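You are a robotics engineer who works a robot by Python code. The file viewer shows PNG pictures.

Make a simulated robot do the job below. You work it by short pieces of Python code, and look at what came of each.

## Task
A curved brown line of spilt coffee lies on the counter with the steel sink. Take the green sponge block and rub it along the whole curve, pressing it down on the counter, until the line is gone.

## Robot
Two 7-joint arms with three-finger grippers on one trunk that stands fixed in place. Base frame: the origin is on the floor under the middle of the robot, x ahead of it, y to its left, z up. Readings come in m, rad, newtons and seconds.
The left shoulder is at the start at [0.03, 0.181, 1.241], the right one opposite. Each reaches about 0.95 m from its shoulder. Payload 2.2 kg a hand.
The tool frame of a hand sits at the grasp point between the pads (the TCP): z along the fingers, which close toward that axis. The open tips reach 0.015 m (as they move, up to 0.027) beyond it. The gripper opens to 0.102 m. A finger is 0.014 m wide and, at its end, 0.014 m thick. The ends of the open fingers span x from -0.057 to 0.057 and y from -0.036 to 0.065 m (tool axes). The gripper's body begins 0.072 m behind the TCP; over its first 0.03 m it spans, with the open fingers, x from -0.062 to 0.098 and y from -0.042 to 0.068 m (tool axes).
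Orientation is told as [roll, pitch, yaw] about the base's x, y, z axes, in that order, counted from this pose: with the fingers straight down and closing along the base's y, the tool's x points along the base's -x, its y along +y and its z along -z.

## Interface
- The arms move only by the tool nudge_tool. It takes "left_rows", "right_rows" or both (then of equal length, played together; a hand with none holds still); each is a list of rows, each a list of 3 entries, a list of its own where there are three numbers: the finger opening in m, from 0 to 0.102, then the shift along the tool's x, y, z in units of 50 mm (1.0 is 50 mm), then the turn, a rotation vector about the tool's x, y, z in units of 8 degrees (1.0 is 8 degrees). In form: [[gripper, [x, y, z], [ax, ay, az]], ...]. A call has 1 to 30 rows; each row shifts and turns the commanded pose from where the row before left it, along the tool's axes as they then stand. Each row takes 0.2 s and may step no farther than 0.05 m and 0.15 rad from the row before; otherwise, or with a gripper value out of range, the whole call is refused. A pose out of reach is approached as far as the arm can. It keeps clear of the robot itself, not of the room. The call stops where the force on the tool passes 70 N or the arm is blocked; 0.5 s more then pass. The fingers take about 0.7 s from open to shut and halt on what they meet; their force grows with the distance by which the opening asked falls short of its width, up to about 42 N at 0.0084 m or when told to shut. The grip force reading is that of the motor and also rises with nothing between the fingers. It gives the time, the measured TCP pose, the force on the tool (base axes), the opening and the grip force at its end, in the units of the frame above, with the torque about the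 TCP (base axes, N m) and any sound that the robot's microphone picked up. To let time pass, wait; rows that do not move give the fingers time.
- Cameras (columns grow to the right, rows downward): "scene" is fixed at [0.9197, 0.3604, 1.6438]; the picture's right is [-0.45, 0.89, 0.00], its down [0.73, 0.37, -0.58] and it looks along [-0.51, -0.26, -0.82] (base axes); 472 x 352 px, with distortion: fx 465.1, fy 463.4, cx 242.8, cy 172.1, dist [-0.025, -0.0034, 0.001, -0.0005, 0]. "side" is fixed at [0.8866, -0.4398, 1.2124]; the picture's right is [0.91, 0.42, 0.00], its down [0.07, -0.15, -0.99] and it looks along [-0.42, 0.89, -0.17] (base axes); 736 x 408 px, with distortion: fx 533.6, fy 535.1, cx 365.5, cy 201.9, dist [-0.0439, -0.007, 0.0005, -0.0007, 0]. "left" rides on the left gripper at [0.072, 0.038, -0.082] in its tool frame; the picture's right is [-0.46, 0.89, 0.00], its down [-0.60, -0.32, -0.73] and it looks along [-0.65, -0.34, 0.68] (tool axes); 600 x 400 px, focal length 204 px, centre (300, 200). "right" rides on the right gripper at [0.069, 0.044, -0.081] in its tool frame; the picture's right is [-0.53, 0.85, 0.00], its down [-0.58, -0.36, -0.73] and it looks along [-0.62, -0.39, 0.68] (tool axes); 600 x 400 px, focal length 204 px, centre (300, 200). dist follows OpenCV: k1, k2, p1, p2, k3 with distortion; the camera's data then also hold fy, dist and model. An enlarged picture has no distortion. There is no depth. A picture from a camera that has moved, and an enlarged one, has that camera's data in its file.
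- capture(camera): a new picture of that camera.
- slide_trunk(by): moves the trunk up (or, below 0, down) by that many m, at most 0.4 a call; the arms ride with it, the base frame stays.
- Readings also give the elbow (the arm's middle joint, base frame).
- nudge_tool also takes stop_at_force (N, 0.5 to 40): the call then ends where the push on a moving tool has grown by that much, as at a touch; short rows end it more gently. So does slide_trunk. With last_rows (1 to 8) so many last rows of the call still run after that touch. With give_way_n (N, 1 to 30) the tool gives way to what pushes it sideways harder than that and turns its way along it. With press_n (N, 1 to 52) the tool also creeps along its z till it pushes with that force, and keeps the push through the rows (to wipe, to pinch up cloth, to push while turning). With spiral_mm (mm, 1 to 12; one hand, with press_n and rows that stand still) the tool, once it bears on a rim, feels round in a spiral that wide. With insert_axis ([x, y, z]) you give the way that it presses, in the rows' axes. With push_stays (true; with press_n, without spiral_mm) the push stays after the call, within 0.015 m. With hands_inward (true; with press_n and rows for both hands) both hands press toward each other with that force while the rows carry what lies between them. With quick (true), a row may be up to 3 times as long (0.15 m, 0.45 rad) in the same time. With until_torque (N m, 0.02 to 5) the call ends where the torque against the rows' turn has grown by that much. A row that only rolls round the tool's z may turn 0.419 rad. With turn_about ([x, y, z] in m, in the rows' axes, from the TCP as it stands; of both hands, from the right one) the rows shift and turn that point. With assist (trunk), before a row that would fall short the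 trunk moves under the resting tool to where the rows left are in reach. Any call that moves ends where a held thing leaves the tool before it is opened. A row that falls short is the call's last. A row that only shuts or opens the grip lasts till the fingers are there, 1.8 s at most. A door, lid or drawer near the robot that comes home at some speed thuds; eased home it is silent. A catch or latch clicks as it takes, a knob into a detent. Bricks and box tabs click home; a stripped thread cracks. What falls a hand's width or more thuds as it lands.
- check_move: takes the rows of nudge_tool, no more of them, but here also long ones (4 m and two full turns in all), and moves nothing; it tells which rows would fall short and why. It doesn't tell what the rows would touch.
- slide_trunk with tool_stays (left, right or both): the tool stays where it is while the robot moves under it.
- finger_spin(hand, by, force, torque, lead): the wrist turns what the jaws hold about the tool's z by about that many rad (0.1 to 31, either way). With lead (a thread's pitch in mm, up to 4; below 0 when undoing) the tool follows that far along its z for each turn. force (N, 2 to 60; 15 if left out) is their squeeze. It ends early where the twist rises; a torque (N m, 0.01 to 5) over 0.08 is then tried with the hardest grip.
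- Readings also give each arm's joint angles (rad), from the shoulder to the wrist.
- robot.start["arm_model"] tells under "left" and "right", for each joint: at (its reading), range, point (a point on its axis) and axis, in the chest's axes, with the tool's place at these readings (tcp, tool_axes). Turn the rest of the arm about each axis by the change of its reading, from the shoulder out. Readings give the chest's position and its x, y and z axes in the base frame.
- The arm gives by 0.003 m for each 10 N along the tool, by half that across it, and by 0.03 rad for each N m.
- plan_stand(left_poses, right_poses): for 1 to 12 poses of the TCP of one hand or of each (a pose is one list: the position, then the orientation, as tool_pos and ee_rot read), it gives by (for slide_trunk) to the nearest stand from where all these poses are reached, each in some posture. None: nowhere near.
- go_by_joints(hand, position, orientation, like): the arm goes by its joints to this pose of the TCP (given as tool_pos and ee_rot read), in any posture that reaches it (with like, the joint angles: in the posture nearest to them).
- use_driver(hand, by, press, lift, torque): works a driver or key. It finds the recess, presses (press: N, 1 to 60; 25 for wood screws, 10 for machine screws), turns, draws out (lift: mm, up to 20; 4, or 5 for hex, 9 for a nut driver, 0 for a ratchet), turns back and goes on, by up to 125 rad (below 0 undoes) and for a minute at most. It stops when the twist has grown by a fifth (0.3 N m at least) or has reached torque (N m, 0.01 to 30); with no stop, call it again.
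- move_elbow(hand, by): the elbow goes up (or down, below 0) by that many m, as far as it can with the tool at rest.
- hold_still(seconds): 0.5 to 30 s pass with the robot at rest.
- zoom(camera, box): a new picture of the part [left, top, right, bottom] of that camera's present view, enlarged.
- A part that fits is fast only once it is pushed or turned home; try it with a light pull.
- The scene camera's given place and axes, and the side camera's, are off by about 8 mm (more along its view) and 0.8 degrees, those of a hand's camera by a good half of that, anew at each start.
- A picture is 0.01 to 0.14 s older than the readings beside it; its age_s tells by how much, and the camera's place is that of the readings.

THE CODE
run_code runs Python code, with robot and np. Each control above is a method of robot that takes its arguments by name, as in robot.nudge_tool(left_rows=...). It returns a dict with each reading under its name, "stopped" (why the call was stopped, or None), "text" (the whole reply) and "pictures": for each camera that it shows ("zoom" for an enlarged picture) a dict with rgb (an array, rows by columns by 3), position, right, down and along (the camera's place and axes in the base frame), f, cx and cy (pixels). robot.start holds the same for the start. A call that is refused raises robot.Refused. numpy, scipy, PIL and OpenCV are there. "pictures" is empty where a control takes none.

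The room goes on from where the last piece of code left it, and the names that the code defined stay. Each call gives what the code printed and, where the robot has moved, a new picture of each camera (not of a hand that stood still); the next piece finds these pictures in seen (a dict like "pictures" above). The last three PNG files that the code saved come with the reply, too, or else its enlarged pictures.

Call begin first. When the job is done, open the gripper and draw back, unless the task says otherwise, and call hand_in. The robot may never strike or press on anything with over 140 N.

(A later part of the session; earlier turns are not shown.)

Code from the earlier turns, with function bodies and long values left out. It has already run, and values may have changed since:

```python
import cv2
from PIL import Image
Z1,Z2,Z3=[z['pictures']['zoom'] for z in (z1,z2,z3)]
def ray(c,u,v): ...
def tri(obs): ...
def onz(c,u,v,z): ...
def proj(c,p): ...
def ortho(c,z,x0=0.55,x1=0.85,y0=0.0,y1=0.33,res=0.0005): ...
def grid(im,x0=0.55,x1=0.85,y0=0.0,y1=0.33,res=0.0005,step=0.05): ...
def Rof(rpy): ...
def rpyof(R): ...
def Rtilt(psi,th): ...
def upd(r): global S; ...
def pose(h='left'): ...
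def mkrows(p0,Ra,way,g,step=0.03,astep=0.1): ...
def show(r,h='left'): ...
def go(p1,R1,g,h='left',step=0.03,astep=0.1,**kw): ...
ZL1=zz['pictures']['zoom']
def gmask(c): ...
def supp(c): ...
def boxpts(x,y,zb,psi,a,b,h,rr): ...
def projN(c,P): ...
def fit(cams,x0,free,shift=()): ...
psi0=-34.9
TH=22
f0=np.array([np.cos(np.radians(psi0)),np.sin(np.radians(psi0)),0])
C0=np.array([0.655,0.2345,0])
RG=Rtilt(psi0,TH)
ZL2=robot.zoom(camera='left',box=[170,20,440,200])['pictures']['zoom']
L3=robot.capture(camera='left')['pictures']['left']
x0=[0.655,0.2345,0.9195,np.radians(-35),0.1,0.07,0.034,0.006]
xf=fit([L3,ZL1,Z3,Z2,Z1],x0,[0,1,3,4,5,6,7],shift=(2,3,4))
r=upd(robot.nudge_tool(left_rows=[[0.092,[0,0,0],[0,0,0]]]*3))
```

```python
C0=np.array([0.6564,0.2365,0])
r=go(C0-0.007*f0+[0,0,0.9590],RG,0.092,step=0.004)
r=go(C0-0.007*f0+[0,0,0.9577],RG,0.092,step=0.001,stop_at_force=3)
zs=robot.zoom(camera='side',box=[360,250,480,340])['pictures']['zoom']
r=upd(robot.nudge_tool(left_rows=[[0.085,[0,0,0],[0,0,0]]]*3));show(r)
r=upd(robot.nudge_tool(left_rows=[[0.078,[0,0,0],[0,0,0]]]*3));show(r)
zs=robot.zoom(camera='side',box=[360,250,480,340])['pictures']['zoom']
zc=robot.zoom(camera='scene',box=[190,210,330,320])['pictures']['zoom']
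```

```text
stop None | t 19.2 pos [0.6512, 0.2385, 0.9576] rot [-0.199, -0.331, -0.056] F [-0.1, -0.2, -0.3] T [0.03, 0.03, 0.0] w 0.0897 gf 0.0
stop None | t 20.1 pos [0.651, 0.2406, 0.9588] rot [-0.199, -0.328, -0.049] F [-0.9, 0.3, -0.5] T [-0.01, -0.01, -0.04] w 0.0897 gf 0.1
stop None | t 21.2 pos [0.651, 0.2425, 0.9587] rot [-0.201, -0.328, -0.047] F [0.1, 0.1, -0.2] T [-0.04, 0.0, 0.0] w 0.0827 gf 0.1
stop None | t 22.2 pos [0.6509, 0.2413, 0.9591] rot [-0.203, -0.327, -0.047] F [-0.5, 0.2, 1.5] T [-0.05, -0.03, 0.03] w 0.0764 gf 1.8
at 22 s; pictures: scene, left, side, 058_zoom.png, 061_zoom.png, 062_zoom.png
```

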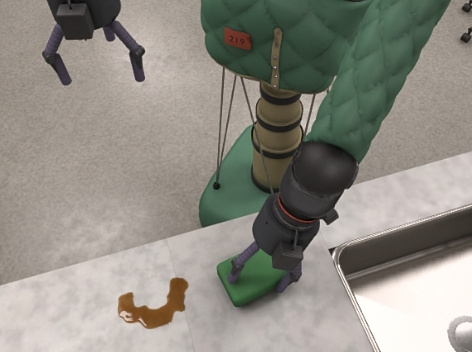

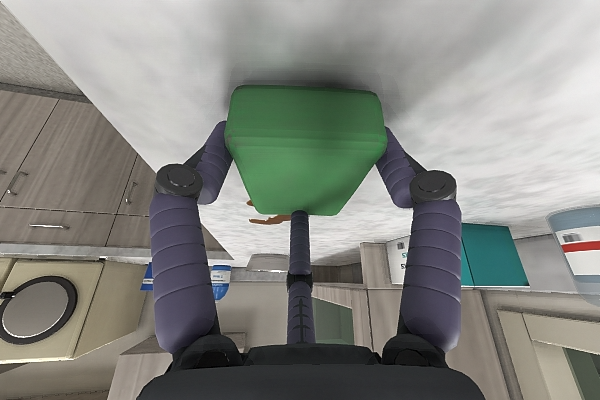

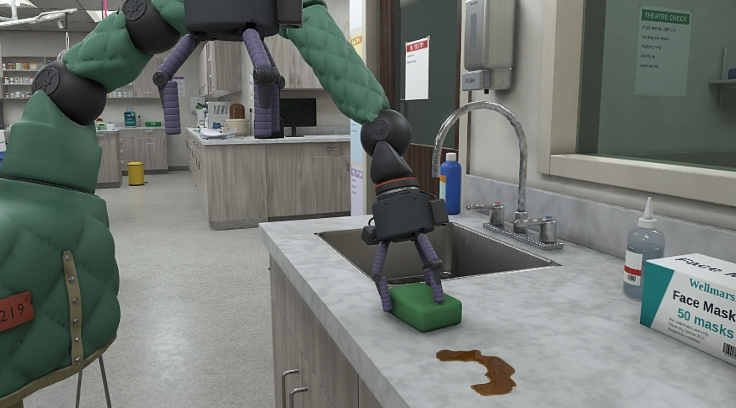

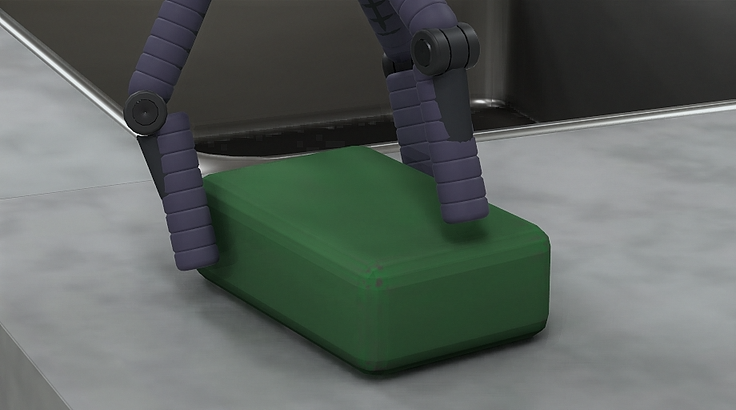

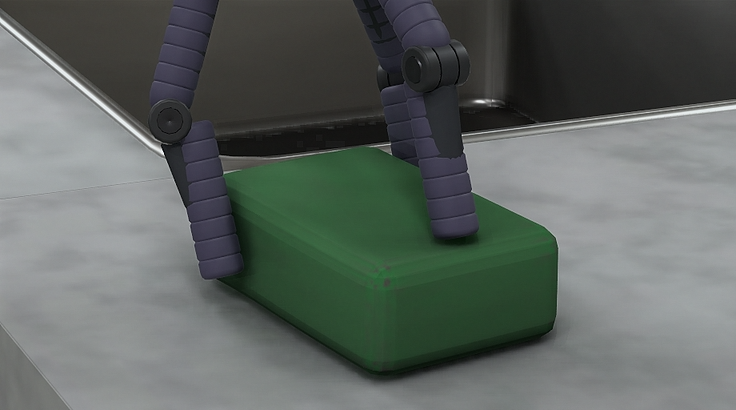

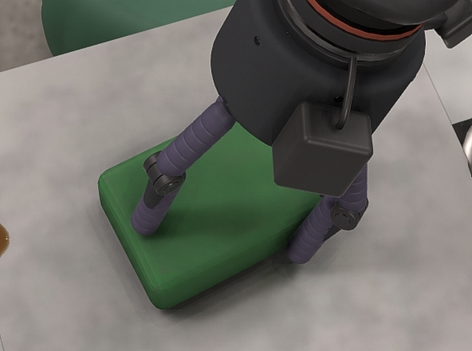

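```python
for g in (0.074,0.070,0.066):
    r=upd(robot.nudge_tool(left_rows=[[g,[0,0,0],[0,0,0]]]*3));show(r)
    if r['left_contact_force'][2]>15: break
zs=robot.zoom(camera='side',box=[360,250,480,340])['pictures']['zoom']
zc=robot.zoom(camera='scene',box=[190,210,330,320])['pictures']['zoom']
```

```text
stop None | t 23.6 pos [0.6507, 0.241, 0.9594] rot [-0.203, -0.327, -0.047] F [-0.4, 0.9, 1.9] T [-0.02, -0.03, 0.01] w 0.072 gf 2.4
stop None | t 24.8 pos [0.6508, 0.2417, 0.9593] rot [-0.203, -0.326, -0.045] F [-0.4, -0.1, 2.9] T [-0.02, 0.01, 0.0] w 0.0677 gf 4.5
stop None | t 26.0 pos [0.6503, 0.241, 0.9598] rot [-0.204, -0.334, -0.048] F [-0.2, -0.3, 3.4] T [0.0, 0.0, 0.02] w 0.064 gf 5.6
at 26 s; pictures: scene, left, side, 067_zoom.png, 068_zoom.png
```

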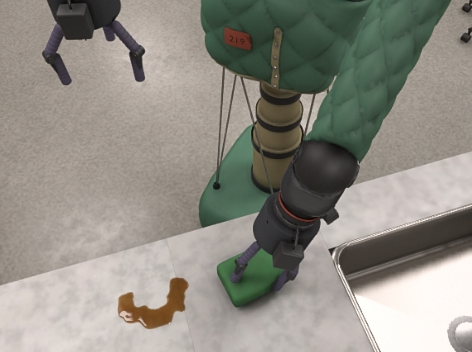

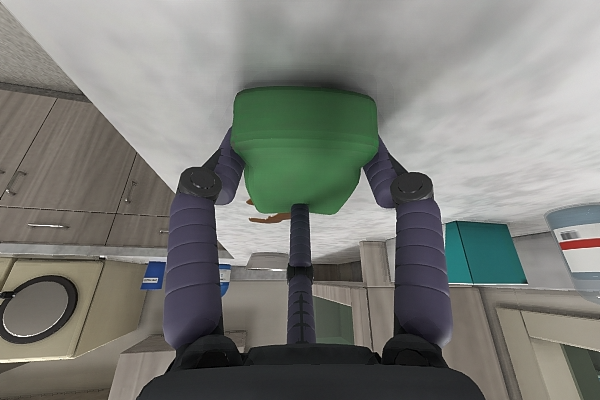

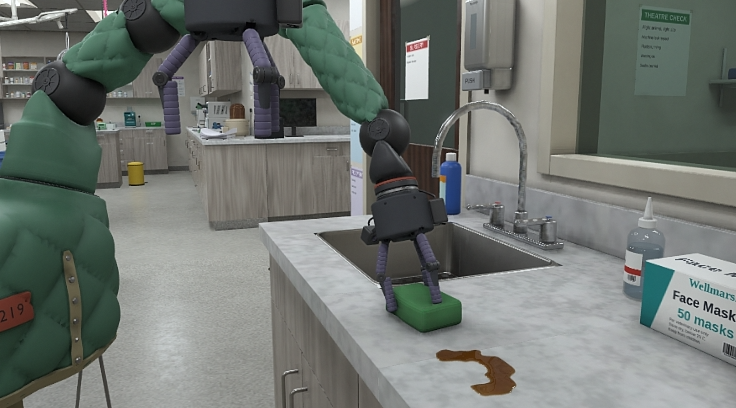

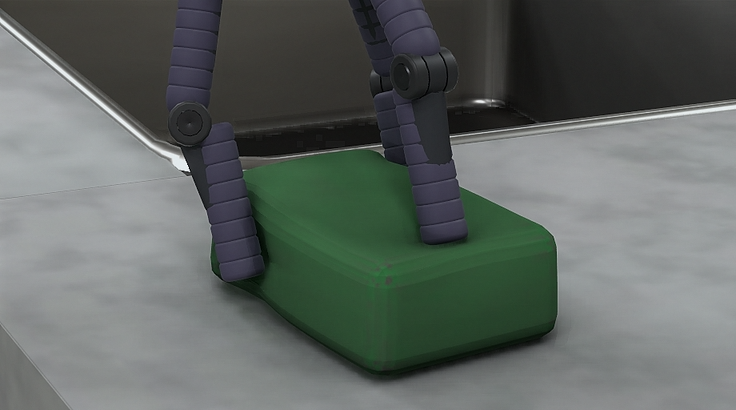

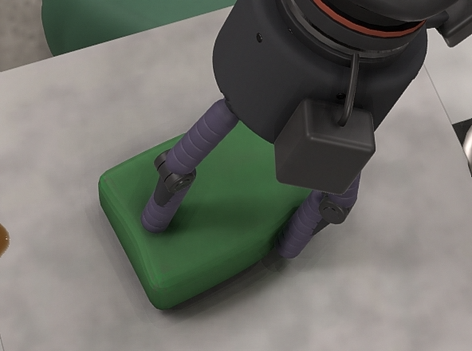

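```python
G=0.060
r=upd(robot.nudge_tool(left_rows=[[G,[0,0,0],[0,0,0]]]*3));show(r)
Pg,Rg=pose()
r=go(Pg+[0,0,0.03],RG,G,step=0.005)
zs=robot.zoom(camera='side',box=[350,235,490,345])['pictures']['zoom']
zc=robot.zoom(camera='scene',box=[190,210,330,320])['pictures']['zoom']
```

```text
stop None | t 27.6 pos [0.6503, 0.2409, 0.96] rot [-0.204, -0.336, -0.044] F [-0.6, 0.0, 3.2] T [-0.04, -0.05, -0.02] w 0.0587 gf 6.1
stop None | t 29.2 pos [0.6505, 0.2423, 0.9873] rot [-0.196, -0.328, -0.056] F [-0.7, -1.3, 0.0] T [-0.01, 0.0, 0.02] w 0.0586 gf 5.9
at 29 s; pictures: scene, left, side, 072_zoom.png, 073_zoom.png
```

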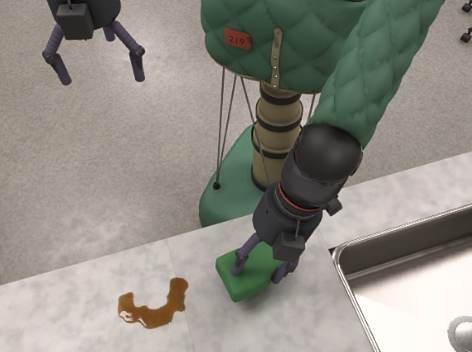

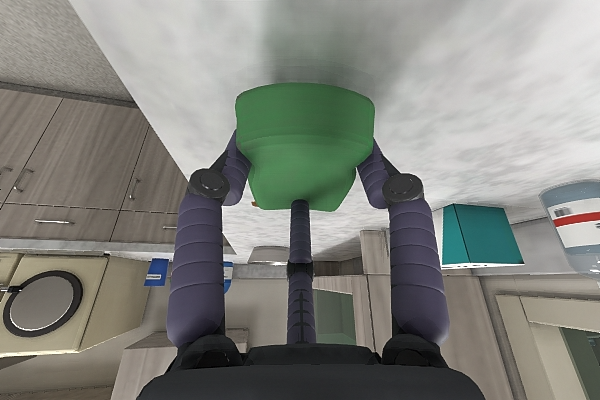

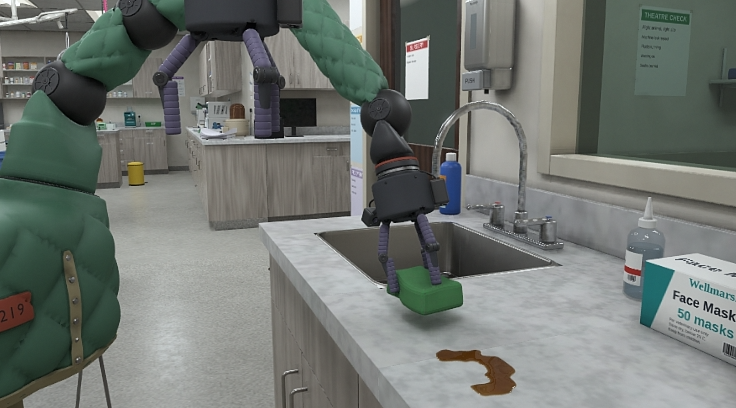

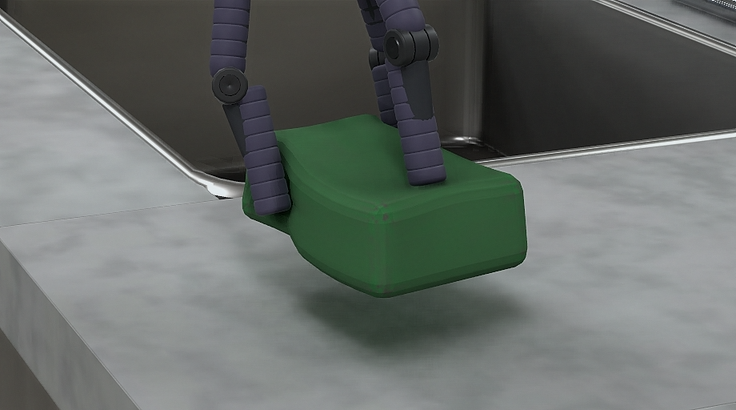

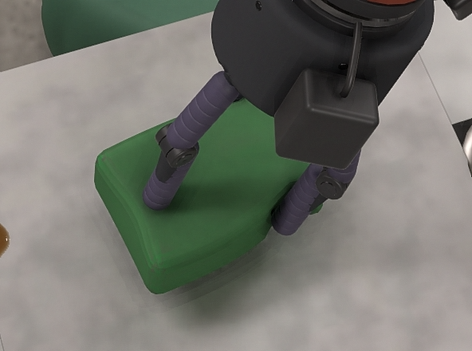

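```python
ZC=0.920
def shifted(c,du,dv):
    c=dict(c);c['cx']=c['cx']+du;c['cy']=c['cy']+dv;return c
def bmask(im):
    hsv=cv2.cvtColor(im,cv2.COLOR_RGB2HSV);return (hsv[...,0]<25)&(hsv[...,1]>110)&(hsv[...,2]>40)
ims=[]
for c in (shifted(Z1,10.9,-13.1),shifted(Z2,-2.1,-9.8),shifted(Z3,-3.3,1.4),shifted(ZL1,-6.9,2.7)):
    im,X,Y=ortho(c,ZC,x0=0.65,y1=0.22);m=bmask(im)
    print(np.round([X[m].min(),X[m].max(),Y[m].min(),Y[m].max(),X[m].mean(),Y[m].mean()],4))
    ims.append(grid(im,x0=0.65,y1=0.22))
Image.fromarray(np.hstack(ims)).save('o.png')
```

```text
[0.713  0.8125 0.0635 0.165  0.7699 0.1234]
[0.7125 0.812  0.068  0.1675 0.7713 0.1249]
[0.713  0.8125 0.065  0.1665 0.7721 0.1232]
[0.713  0.811  0.0685 0.168  0.771  0.126 ]
at 29 s; pictures: o.png
```

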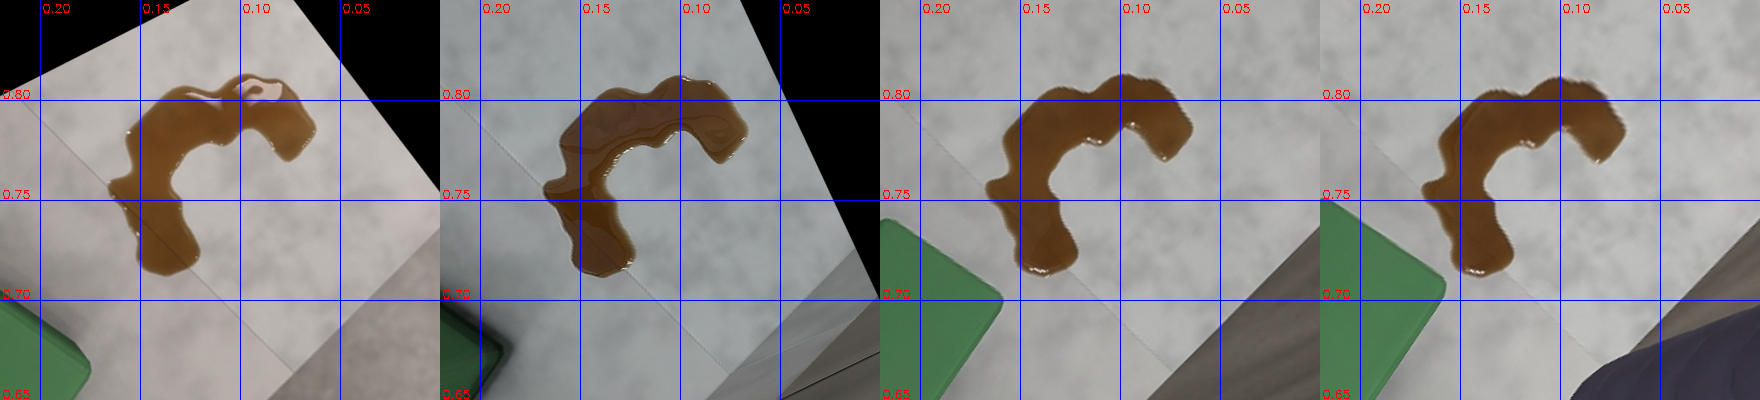

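```python
sd=robot.start['pictures']['side']
print('box',onz(sd,642,323,ZC),onz(sd,735,365,ZC),'bottle',onz(sd,640,298,ZC))
PSI=-15; RW=Rtilt(PSI,TH); fw=np.array([np.cos(np.radians(PSI)),np.sin(np.radians(PSI)),0])
curve=np.array([(0.705,0.132),(0.722,0.137),(0.74,0.143),(0.76,0.148),(0.78,0.143),(0.792,0.128),(0.796,0.11),(0.798,0.095),(0.792,0.082),(0.78,0.072),(0.772,0.064)])
def tcp(xy,z,off=0.018): return np.array([xy[0],xy[1],z])-off*fw
p,R=pose()
way=[(tcp(curve[0],0.99),RW)]+[(tcp(c,0.955),RW) for c in curve]
print(robot.check_move(left_rows=mkrows(p,R,way,G,0.05,0.14))['text'])
r=go(tcp(curve[0],0.99),RW,G,step=0.012,astep=0.04)
r=go(tcp(curve[0],0.972),RW,G,step=0.004,stop_at_force=4)
zs=robot.zoom(camera='side',box=[390,280,550,400])['pictures']['zoom']
```

```text
box [0.9439 0.3557 0.92  ] [1.0413 0.2586 0.92  ] bottle [0.9454 0.467  0.92  ]
every row is in reach
stop None | t 32.2 pos [0.6884, 0.1365, 0.9913] rot [-0.203, -0.329, 0.295] F [-1.0, -0.1, 0.2] T [0.0, -0.01, -0.01] w 0.0586 gf 6.0
stop None | t 33.8 pos [0.6873, 0.1357, 0.9707] rot [-0.199, -0.325, 0.29] F [0.6, 0.2, 0.0] T [0.01, 0.01, -0.01] w 0.0586 gf 5.8
at 34 s; pictures: scene, left, side, 078_zoom.png
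```

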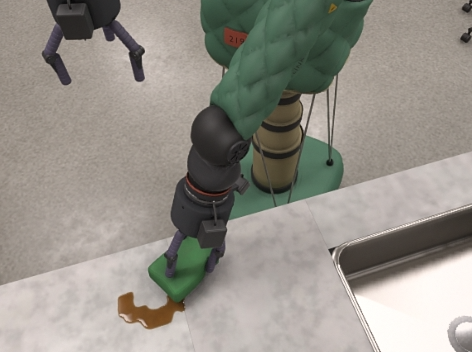

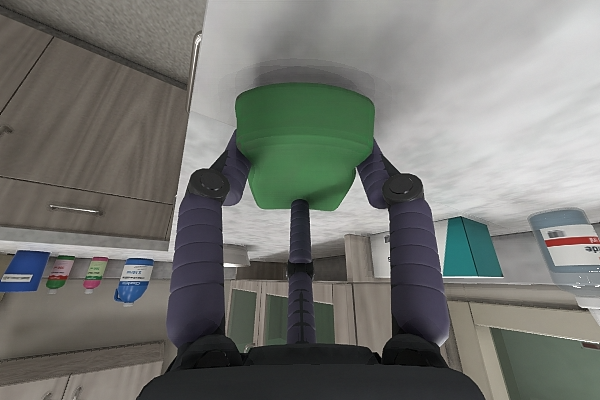

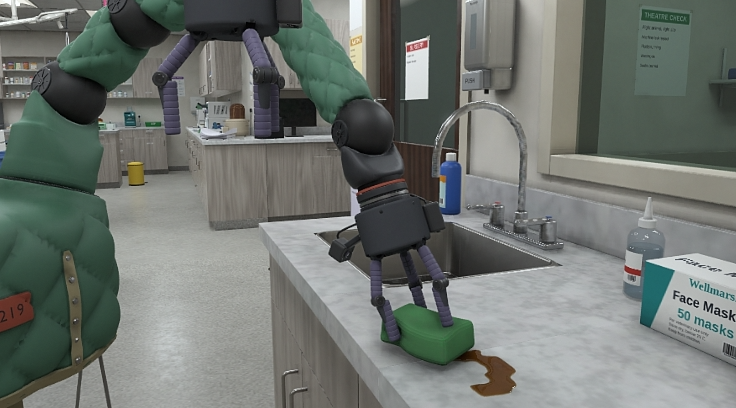

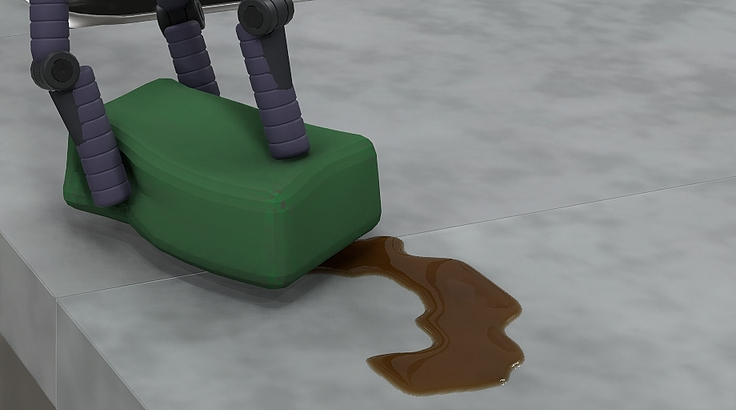

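```python
def rel(d,g=None,n=1,still=3,**kw):
    p,R=pose(); g=G if g is None else g
    rows=[[g,(R.T@np.array(d)/n/0.05).tolist(),[0,0,0]]]*n+[[g,[0,0,0],[0,0,0]]]*still
    r=upd(robot.nudge_tool(left_rows=rows,**kw));show(r);return r
for i in range(6):
    r=rel([0,0,-0.003])
    if r['left_contact_force'][2]>6.5 or r['left_tool_pos'][2]<0.9565: break
zs=robot.zoom(camera='side',box=[370,280,530,400])['pictures']['zoom']
```

```text
stop None | t 34.7 pos [0.688, 0.1358, 0.9691] rot [-0.201, -0.325, 0.29] F [0.5, -0.3, -0.3] T [0.0, 0.04, -0.02] w 0.0586 gf 5.9
stop None | t 35.6 pos [0.6861, 0.135, 0.9649] rot [-0.201, -0.325, 0.29] F [0.1, -0.7, 0.3] T [0.02, 0.02, 0.01] w 0.0586 gf 5.8
stop None | t 37.2 pos [0.6867, 0.1353, 0.963] rot [-0.203, -0.33, 0.293] F [-0.2, -0.1, 1.6] T [0.01, -0.07, -0.05] w 0.0586 gf 5.8
stop None | t 38.5 pos [0.6863, 0.1364, 0.9605] rot [-0.197, -0.329, 0.29] F [0.6, 0.8, 3.5] T [-0.02, -0.04, -0.01] w 0.0586 gf 6.5
stop None | t 39.3 pos [0.6862, 0.1362, 0.9578] rot [-0.197, -0.33, 0.288] F [-0.3, -1.4, 5.3] T [0.0, -0.07, -0.01] w 0.0586 gf 7.3
stop None | t 40.2 pos [0.6866, 0.1377, 0.9556] rot [-0.199, -0.334, 0.292] F [0.7, -1.7, 8.3] T [-0.07, -0.12, 0.0] w 0.0586 gf 6.9
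at 40 s; pictures: scene, left, side, 086_zoom.png
```

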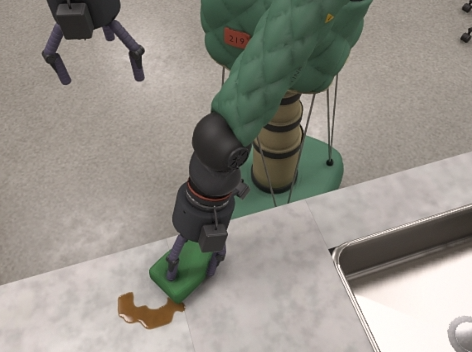

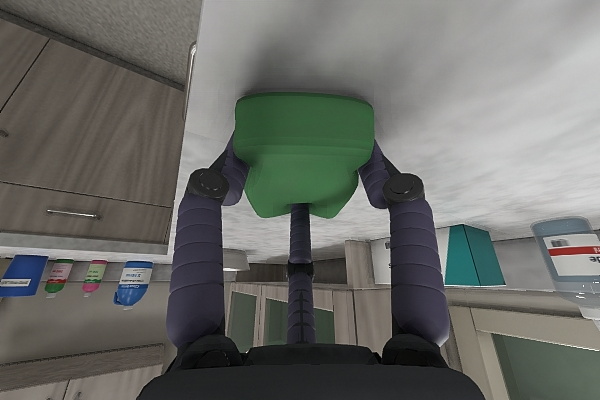

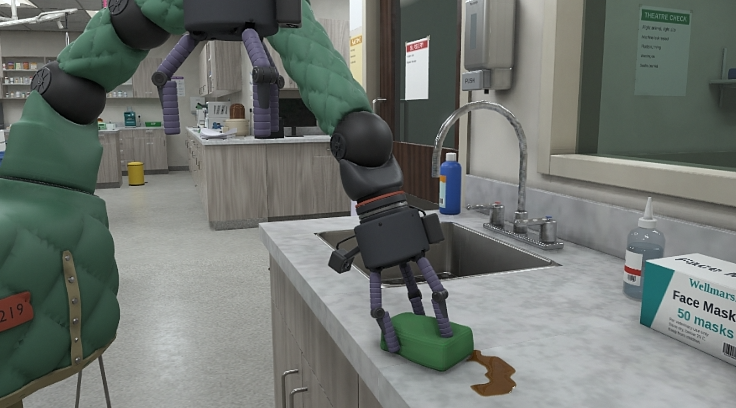

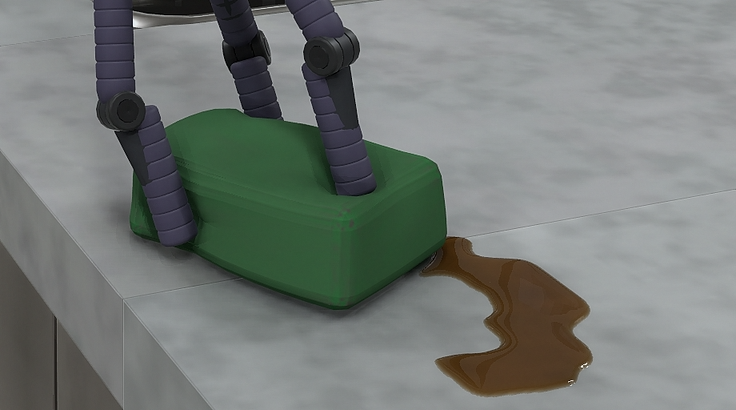

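```python
def wipe(pts,F=7,step=0.004,off=0.018,R1=None):
    p,R=pose()
    rows=mkrows(p,R,[(tcp(c,p[2],off),R if R1 is None else R1) for c in pts],G,step)
    assert len(rows)<=30,len(rows)
    r=upd(robot.nudge_tool(left_rows=rows,press_n=F,insert_axis=(R.T@[0,0,-1]).tolist()));show(r);return r
r=wipe(curve[1:5]);print(r['text'])
zs=robot.zoom(camera='side',box=[390,290,550,408])['pictures']['zoom']
zc=robot.zoom(camera='scene',box=[90,240,240,352])['pictures']['zoom']
```

```text
stop None | t 45.1 pos [0.7599, 0.1484, 0.955] rot [-0.195, -0.328, 0.289] F [-3.6, 1.2, 6.7] T [-0.01, -0.01, -0.01] w 0.0586 gf 7.3
clock: 45.1
left_tool_pos: [0.7599, 0.1484, 0.955]
left_ee_rot: [-0.195, -0.328, 0.289]
left_contact_force: [-3.6, 1.2, 6.7]
left_ft_torque: [-0.01, -0.01, -0.01]
left_grip_width: 0.0586
left_grasp_force: 7.3
left_joint angles: [0.021, 1.052, 0.192, 1.0, -0.433, 0.555, 0.501]
left_elbow: [0.3805, 0.2301, 1.3483]
right_tool_pos: [0.5698, -0.0434, 1.2007]
right_ee_rot: [0.001, 0.002, 0.0]
right_contact_force: [0.0, 0.7, -0.4]
right_ft_torque: [0.02, 0.01, -0.01]
right_grip_width: 0.0997
right_grasp_force: 0.1
right_joint angles: [-0.347, 0.602, 0.08, 1.422, -0.356, 1.183, 0.506]
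right_elbow: [0.2666, -0.195, 1.5269]
left joints allow a turn about the tool's z of: [3.491, -2.443]
trunk travel left (down, up): [-0.325, 0.215]
chest position: [0.0035, 0.0001, 1.2387]
chest axes: [[1.0, 0.0, -0.003], [0.0, 1.0, -0.0003], [0.003, 0.0003, 1.0]]
at 45 s; pictures: scene, left, side, 089_zoom.png, 090_zoom.png
```

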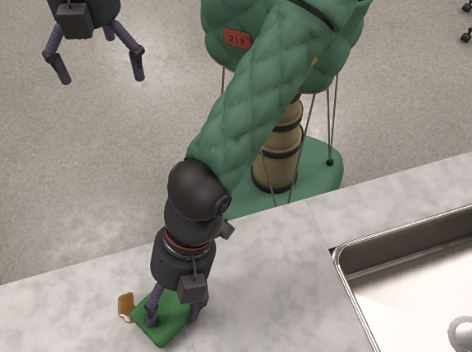

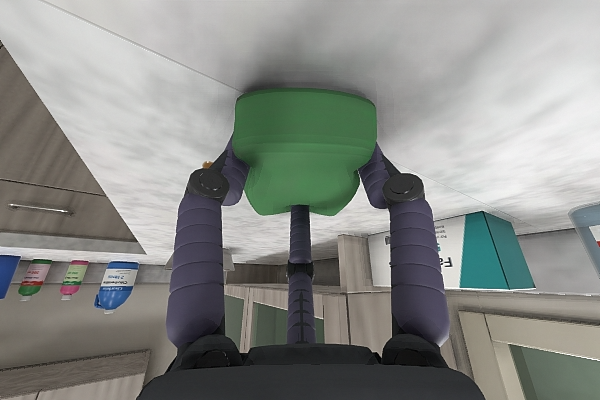

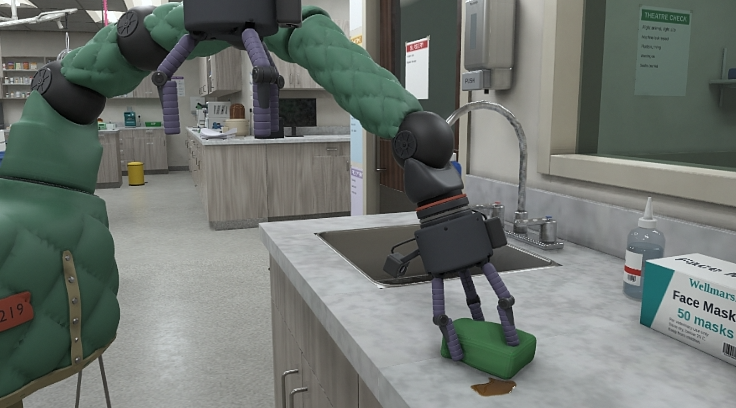

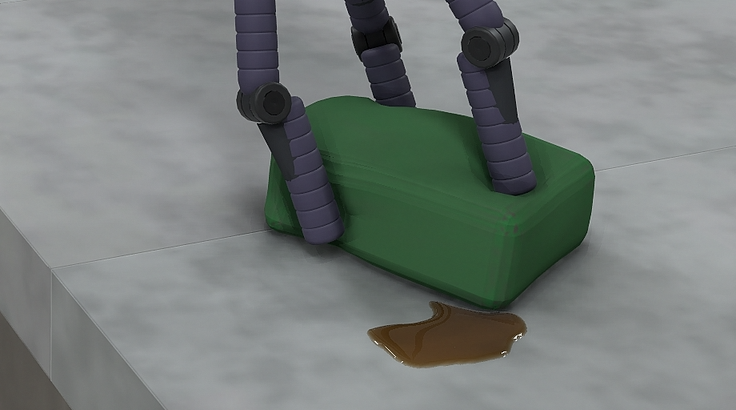

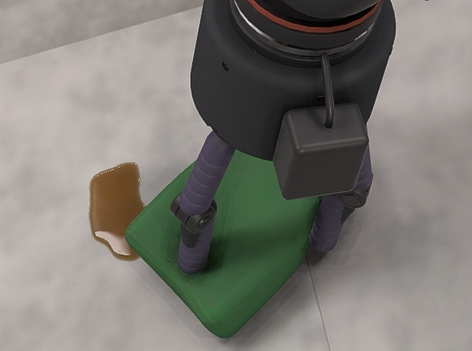

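```python
r=wipe(curve[5:]);print(r['text'])
zs=robot.zoom(camera='side',box=[400,290,560,408])['pictures']['zoom']
zc=robot.zoom(camera='scene',box=[70,240,220,352])['pictures']['zoom']
```

```text
stop None | t 50.9 pos [0.7602, 0.0698, 0.956] rot [-0.2, -0.339, 0.293] F [1.6, 1.9, 5.9] T [0.02, -0.18, 0.07] w 0.0586 gf 7.1
clock: 50.9
left_tool_pos: [0.7602, 0.0698, 0.956]
left_ee_rot: [-0.2, -0.339, 0.293]
left_contact_force: [1.6, 1.9, 5.9]
left_ft_torque: [0.02, -0.18, 0.07]
left_grip_width: 0.0586
left_grasp_force: 7.1
left_joint angles: [-0.096, 1.086, 0.223, 0.965, -0.52, 0.559, 0.689]
left_elbow: [0.3852, 0.1865, 1.345]
right_tool_pos: [0.5701, -0.0434, 1.2005]
right_ee_rot: [0.001, 0.002, 0.0]
right_contact_force: [-0.4, -0.7, 0.4]
right_ft_torque: [-0.02, -0.01, 0.01]
right_grip_width: 0.0997
right_grasp_force: 0.0
right_joint angles: [-0.347, 0.6, 0.08, 1.424, -0.356, 1.183, 0.508]
right_elbow: [0.269, -0.196, 1.5308]
left joints allow a turn about the tool's z of: [3.665, -2.443]
trunk travel left (down, up): [-0.325, 0.215]
chest position: [0.0037, 0.0012, 1.239]
chest axes: [[1.0, 0.0, -0.0037], [0.0, 1.0, -0.0003], [0.0037, 0.0003, 1.0]]
at 51 s; pictures: scene, left, side, 093_zoom.png, 094_zoom.png
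```

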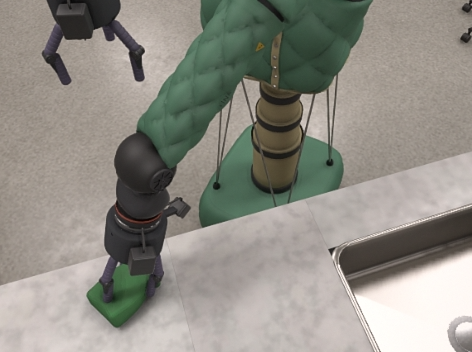

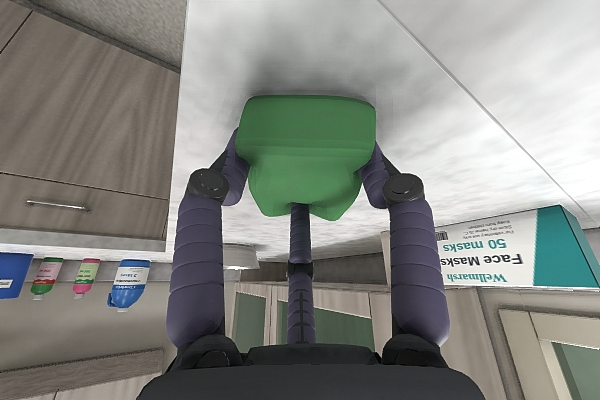

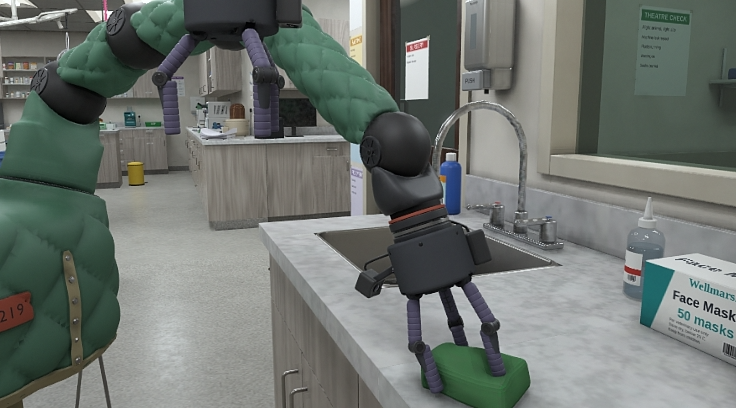

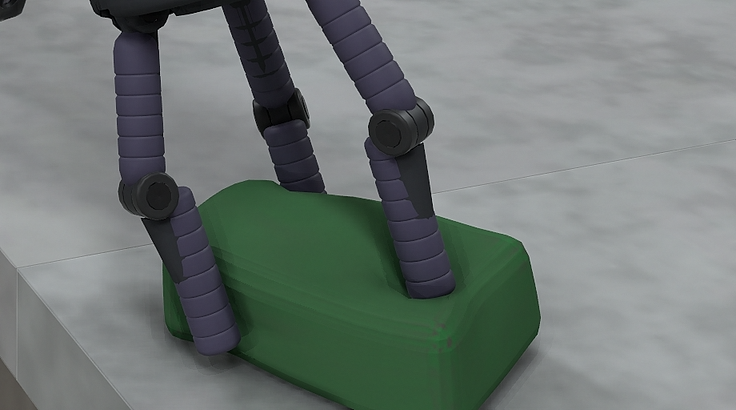

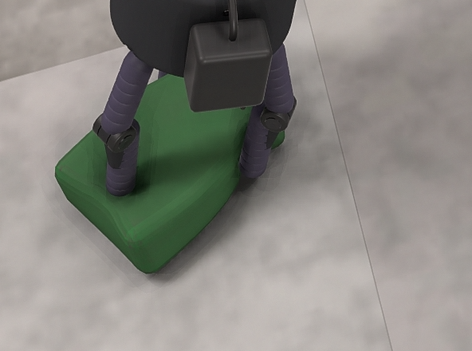

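```python
r=wipe(curve[4:10][::-1])
r=wipe(curve[0:4][::-1])
p,R=pose()
r=go(p+[0,0,0.04],R,G,step=0.006)
r=go([Pg[0],Pg[1],0.995],RG,G,step=0.012,astep=0.04)
zs=robot.zoom(camera='side',box=[400,310,570,408])['pictures']['zoom']
zc=robot.zoom(camera='scene',box=[70,240,220,352])['pictures']['zoom']
zl=robot.zoom(camera='left',box=[150,60,450,260])['pictures']['zoom']
for c in (zs,zc): print(bmask(np.ascontiguousarray(c['rgb'])).sum())
```

```text
stop None | t 56.1 pos [0.7627, 0.1439, 0.957] rot [-0.202, -0.337, 0.29] F [2.4, -2.5, 6.9] T [-0.11, -0.15, -0.01] w 0.0586 gf 6.3
stop None | t 61.0 pos [0.6881, 0.1392, 0.9569] rot [-0.199, -0.338, 0.295] F [3.7, -0.1, 7.0] T [-0.01, -0.24, 0.02] w 0.0586 gf 6.5
stop None | t 62.9 pos [0.6864, 0.1378, 0.9931] rot [-0.192, -0.328, 0.292] F [0.1, 0.7, -1.2] T [0.02, 0.0, 0.0] w 0.0584 gf 5.4
stop None | t 65.3 pos [0.6487, 0.2426, 0.9935] rot [-0.205, -0.327, -0.05] F [0.1, 0.3, 0.0] T [0.02, 0.01, -0.06] w 0.0584 gf 5.7
0
0
at 65 s; pictures: scene, left, side, 100_zoom.png, 101_zoom.png, 102_zoom.png
```

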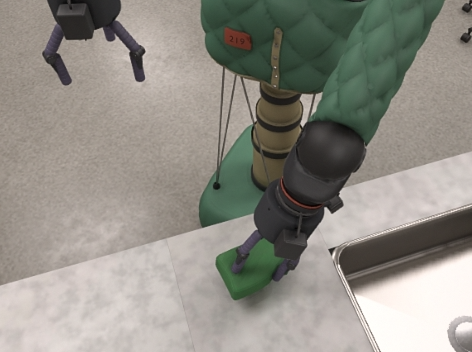

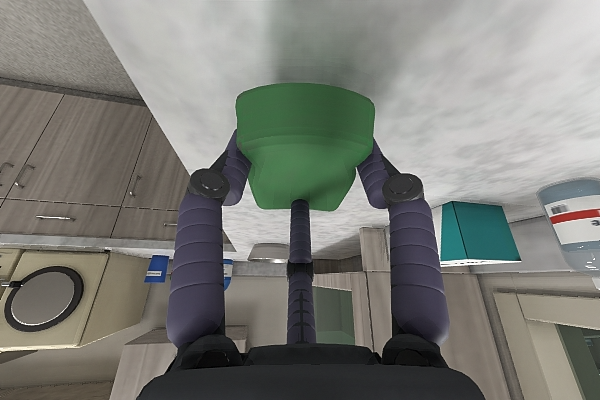

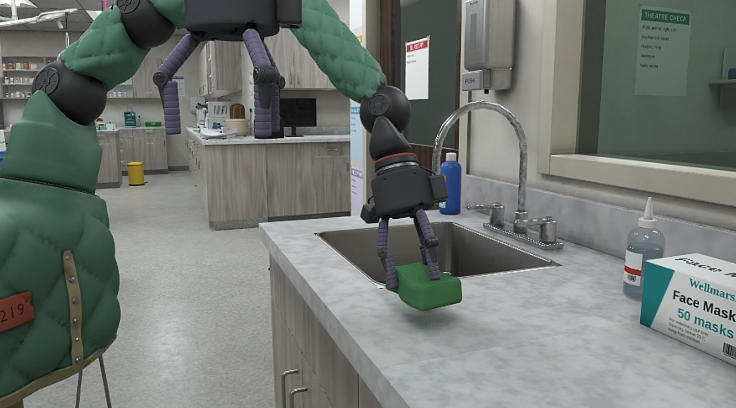

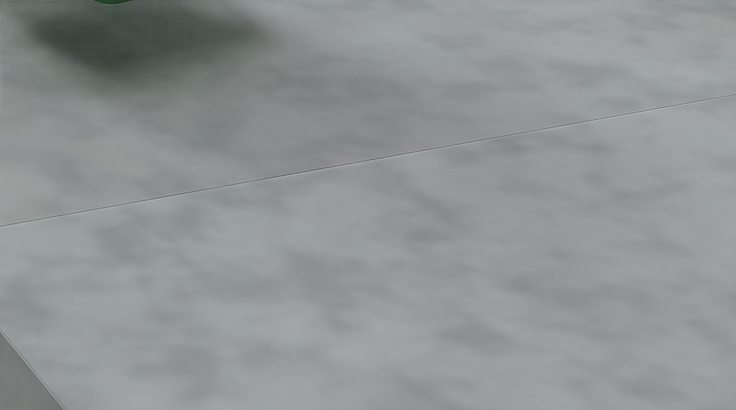

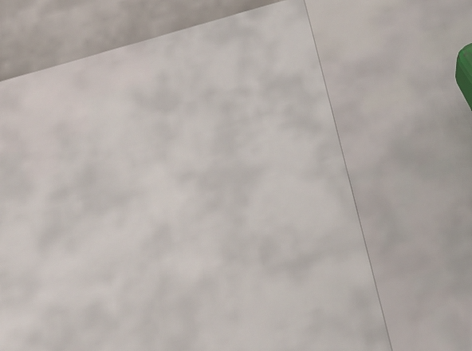

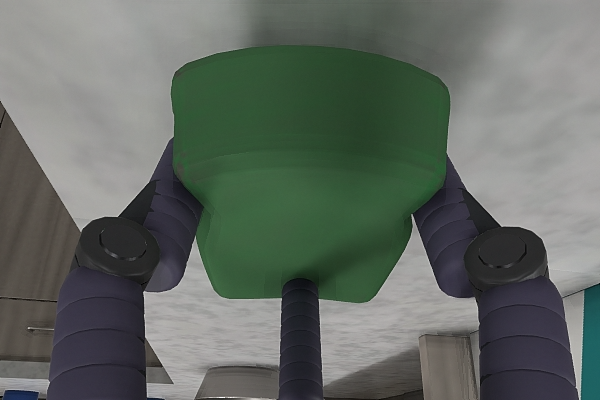

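```python
r=go([Pg[0],Pg[1]-0.001,0.970],RG,G,step=0.005)
r=go([Pg[0],Pg[1]-0.001,0.9602],RG,G,step=0.002,stop_at_force=5)
for g in (0.070,0.080,0.090,0.102):
    r=upd(robot.nudge_tool(left_rows=[[g,[0,0,0],[0,0,0]]]*2));show(r)
zs=robot.zoom(camera='side',box=[350,235,490,345])['pictures']['zoom']
```

```text
stop None | t 67.1 pos [0.6522, 0.2393, 0.9695] rot [-0.2, -0.334, -0.05] F [0.1, 0.7, -0.3] T [-0.01, 0.01, 0.0] w 0.0584 gf 5.2
stop None | t 68.5 pos [0.649, 0.2392, 0.9619] rot [-0.196, -0.331, -0.053] F [-0.3, 0.1, 2.1] T [-0.01, -0.07, -0.01] w 0.0586 gf 5.9
stop None | t 69.3 pos [0.6477, 0.2392, 0.9607] rot [-0.197, -0.33, -0.051] F [-0.7, 0.0, 1.2] T [-0.05, 0.0, -0.01] w 0.0687 gf 3.6
stop None | t 70.1 pos [0.65, 0.2398, 0.9596] rot [-0.197, -0.329, -0.052] F [-0.8, 0.2, 0.7] T [0.0, 0.0, -0.02] w 0.0775 gf 0.5
stop None | t 71.1 pos [0.6499, 0.2401, 0.9593] rot [-0.199, -0.327, -0.052] F [0.8, -0.3, 0.6] T [-0.03, 0.01, -0.01] w 0.0874 gf 0.0
stop None | t 72.1 pos [0.6483, 0.2394, 0.9612] rot [-0.199, -0.327, -0.052] F [0.1, 0.7, -0.6] T [-0.01, 0.01, -0.06] w 0.0995 gf 0.0
at 72 s; pictures: scene, left, side, 110_zoom.png
```

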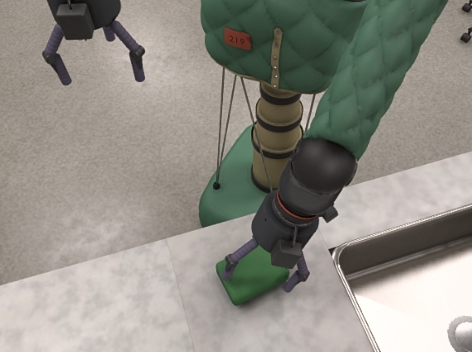

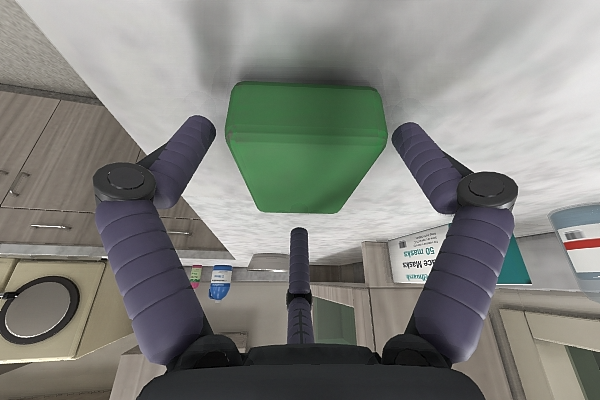

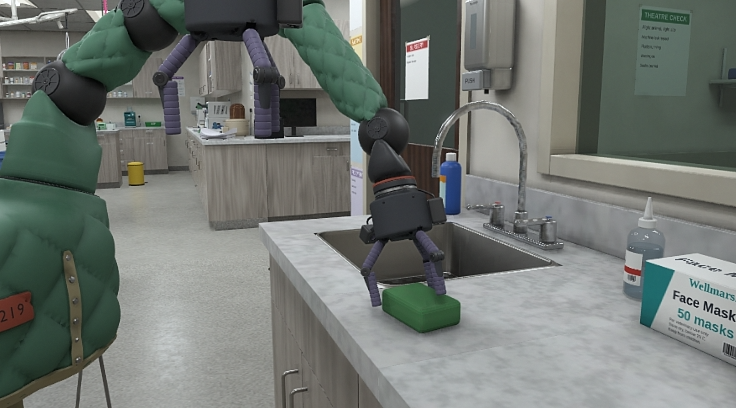

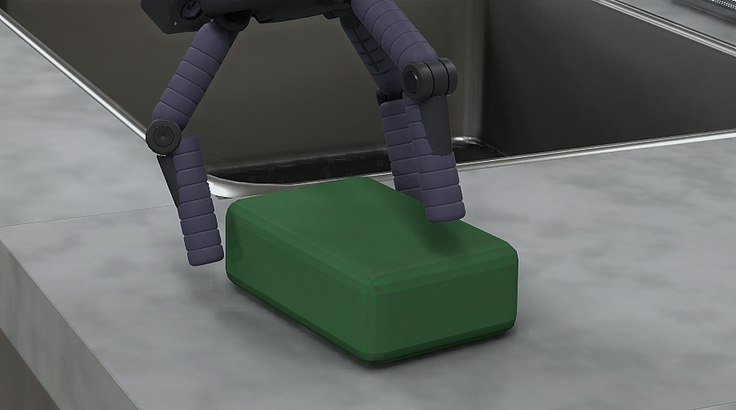

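```python
p,R=pose()
r=go(p+[0,0,0.08],R,0.102,step=0.012)
r=go([0.5327,0.3722,1.1603],Rof([0,0,0]),0.102,step=0.02,astep=0.06)
zc=robot.zoom(camera='scene',box=[100,220,320,350])['pictures']['zoom']
zs=robot.zoom(camera='side',box=[360,260,560,408])['pictures']['zoom']
zl=robot.zoom(camera='left',box=[210,130,330,250])['pictures']['zoom']
for a,b in ((Z1,zc),(Z2,zs),(Z3,zl)):
    ca=np.mean(np.nonzero(gmask(a)),1);cb=np.mean(np.nonzero(gmask(b)),1)
    print('sponge shift px',cb-ca,'brown px before/after',bmask(np.ascontiguousarray(a['rgb'])).sum(),bmask(np.ascontiguousarray(b['rgb'])).sum())
```

```text
stop None | t 74.0 pos [0.6511, 0.2385, 1.0417] rot [-0.199, -0.327, -0.052] F [0.0, 0.2, -0.1] T [-0.02, 0.04, 0.0] w 0.0995 gf 0.2
stop None | t 76.8 pos [0.5301, 0.3735, 1.1579] rot [-0.001, -0.006, -0.004] F [0.1, 0.7, 0.1] T [0.0, -0.01, -0.02] w 0.0995 gf 0.1
sponge shift px [ 0.2723 -2.283 ] brown px before/after 6968 0
sponge shift px [1.9475 1.2942] brown px before/after 11431 0
sponge shift px [ 3.6818 -2.0569] brown px before/after 4325 0
at 77 s; pictures: scene, left, side, 114_zoom.png, 115_zoom.png, 116_zoom.png
```

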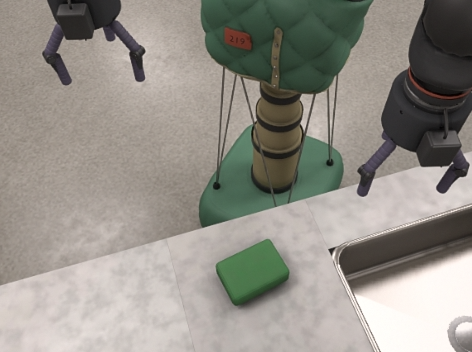

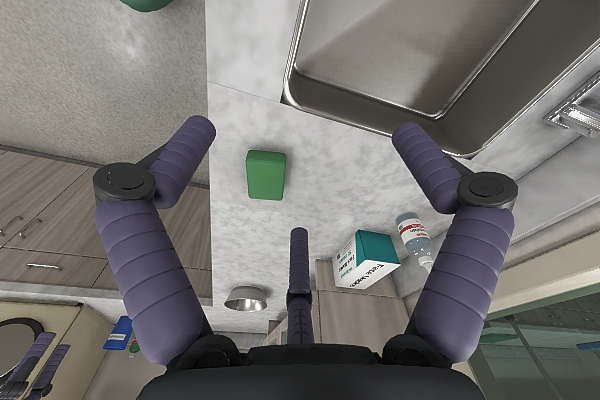

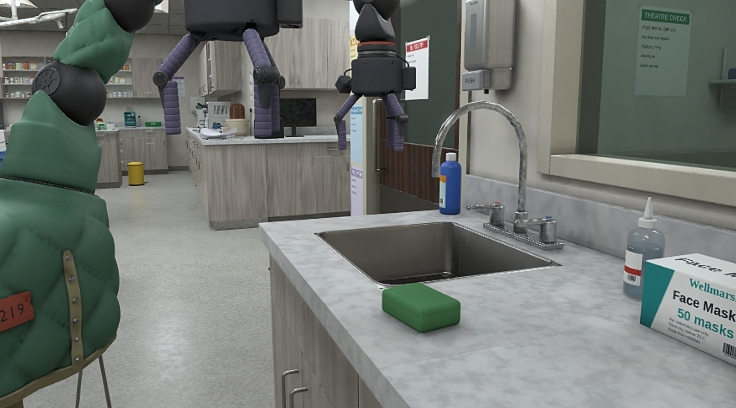

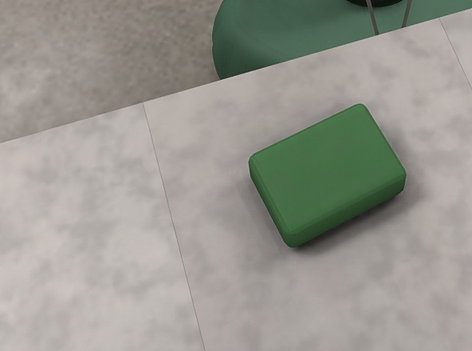

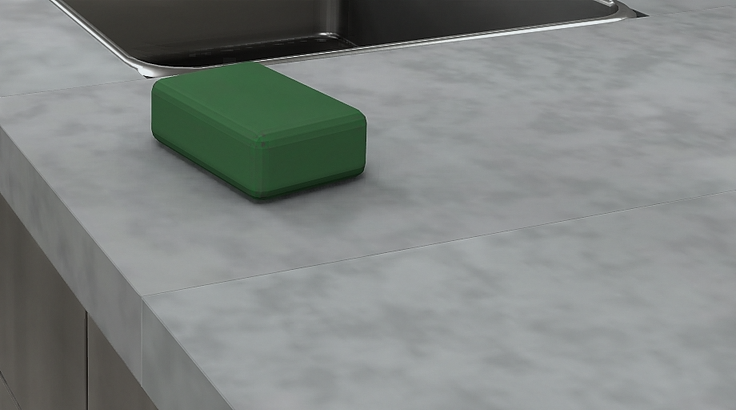

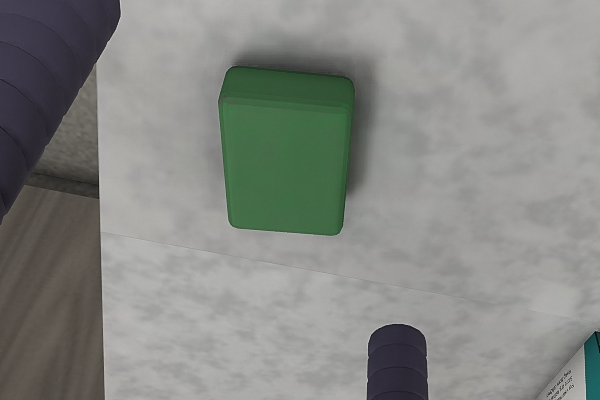

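Request:
hand_in()

```text
Handed in.
```

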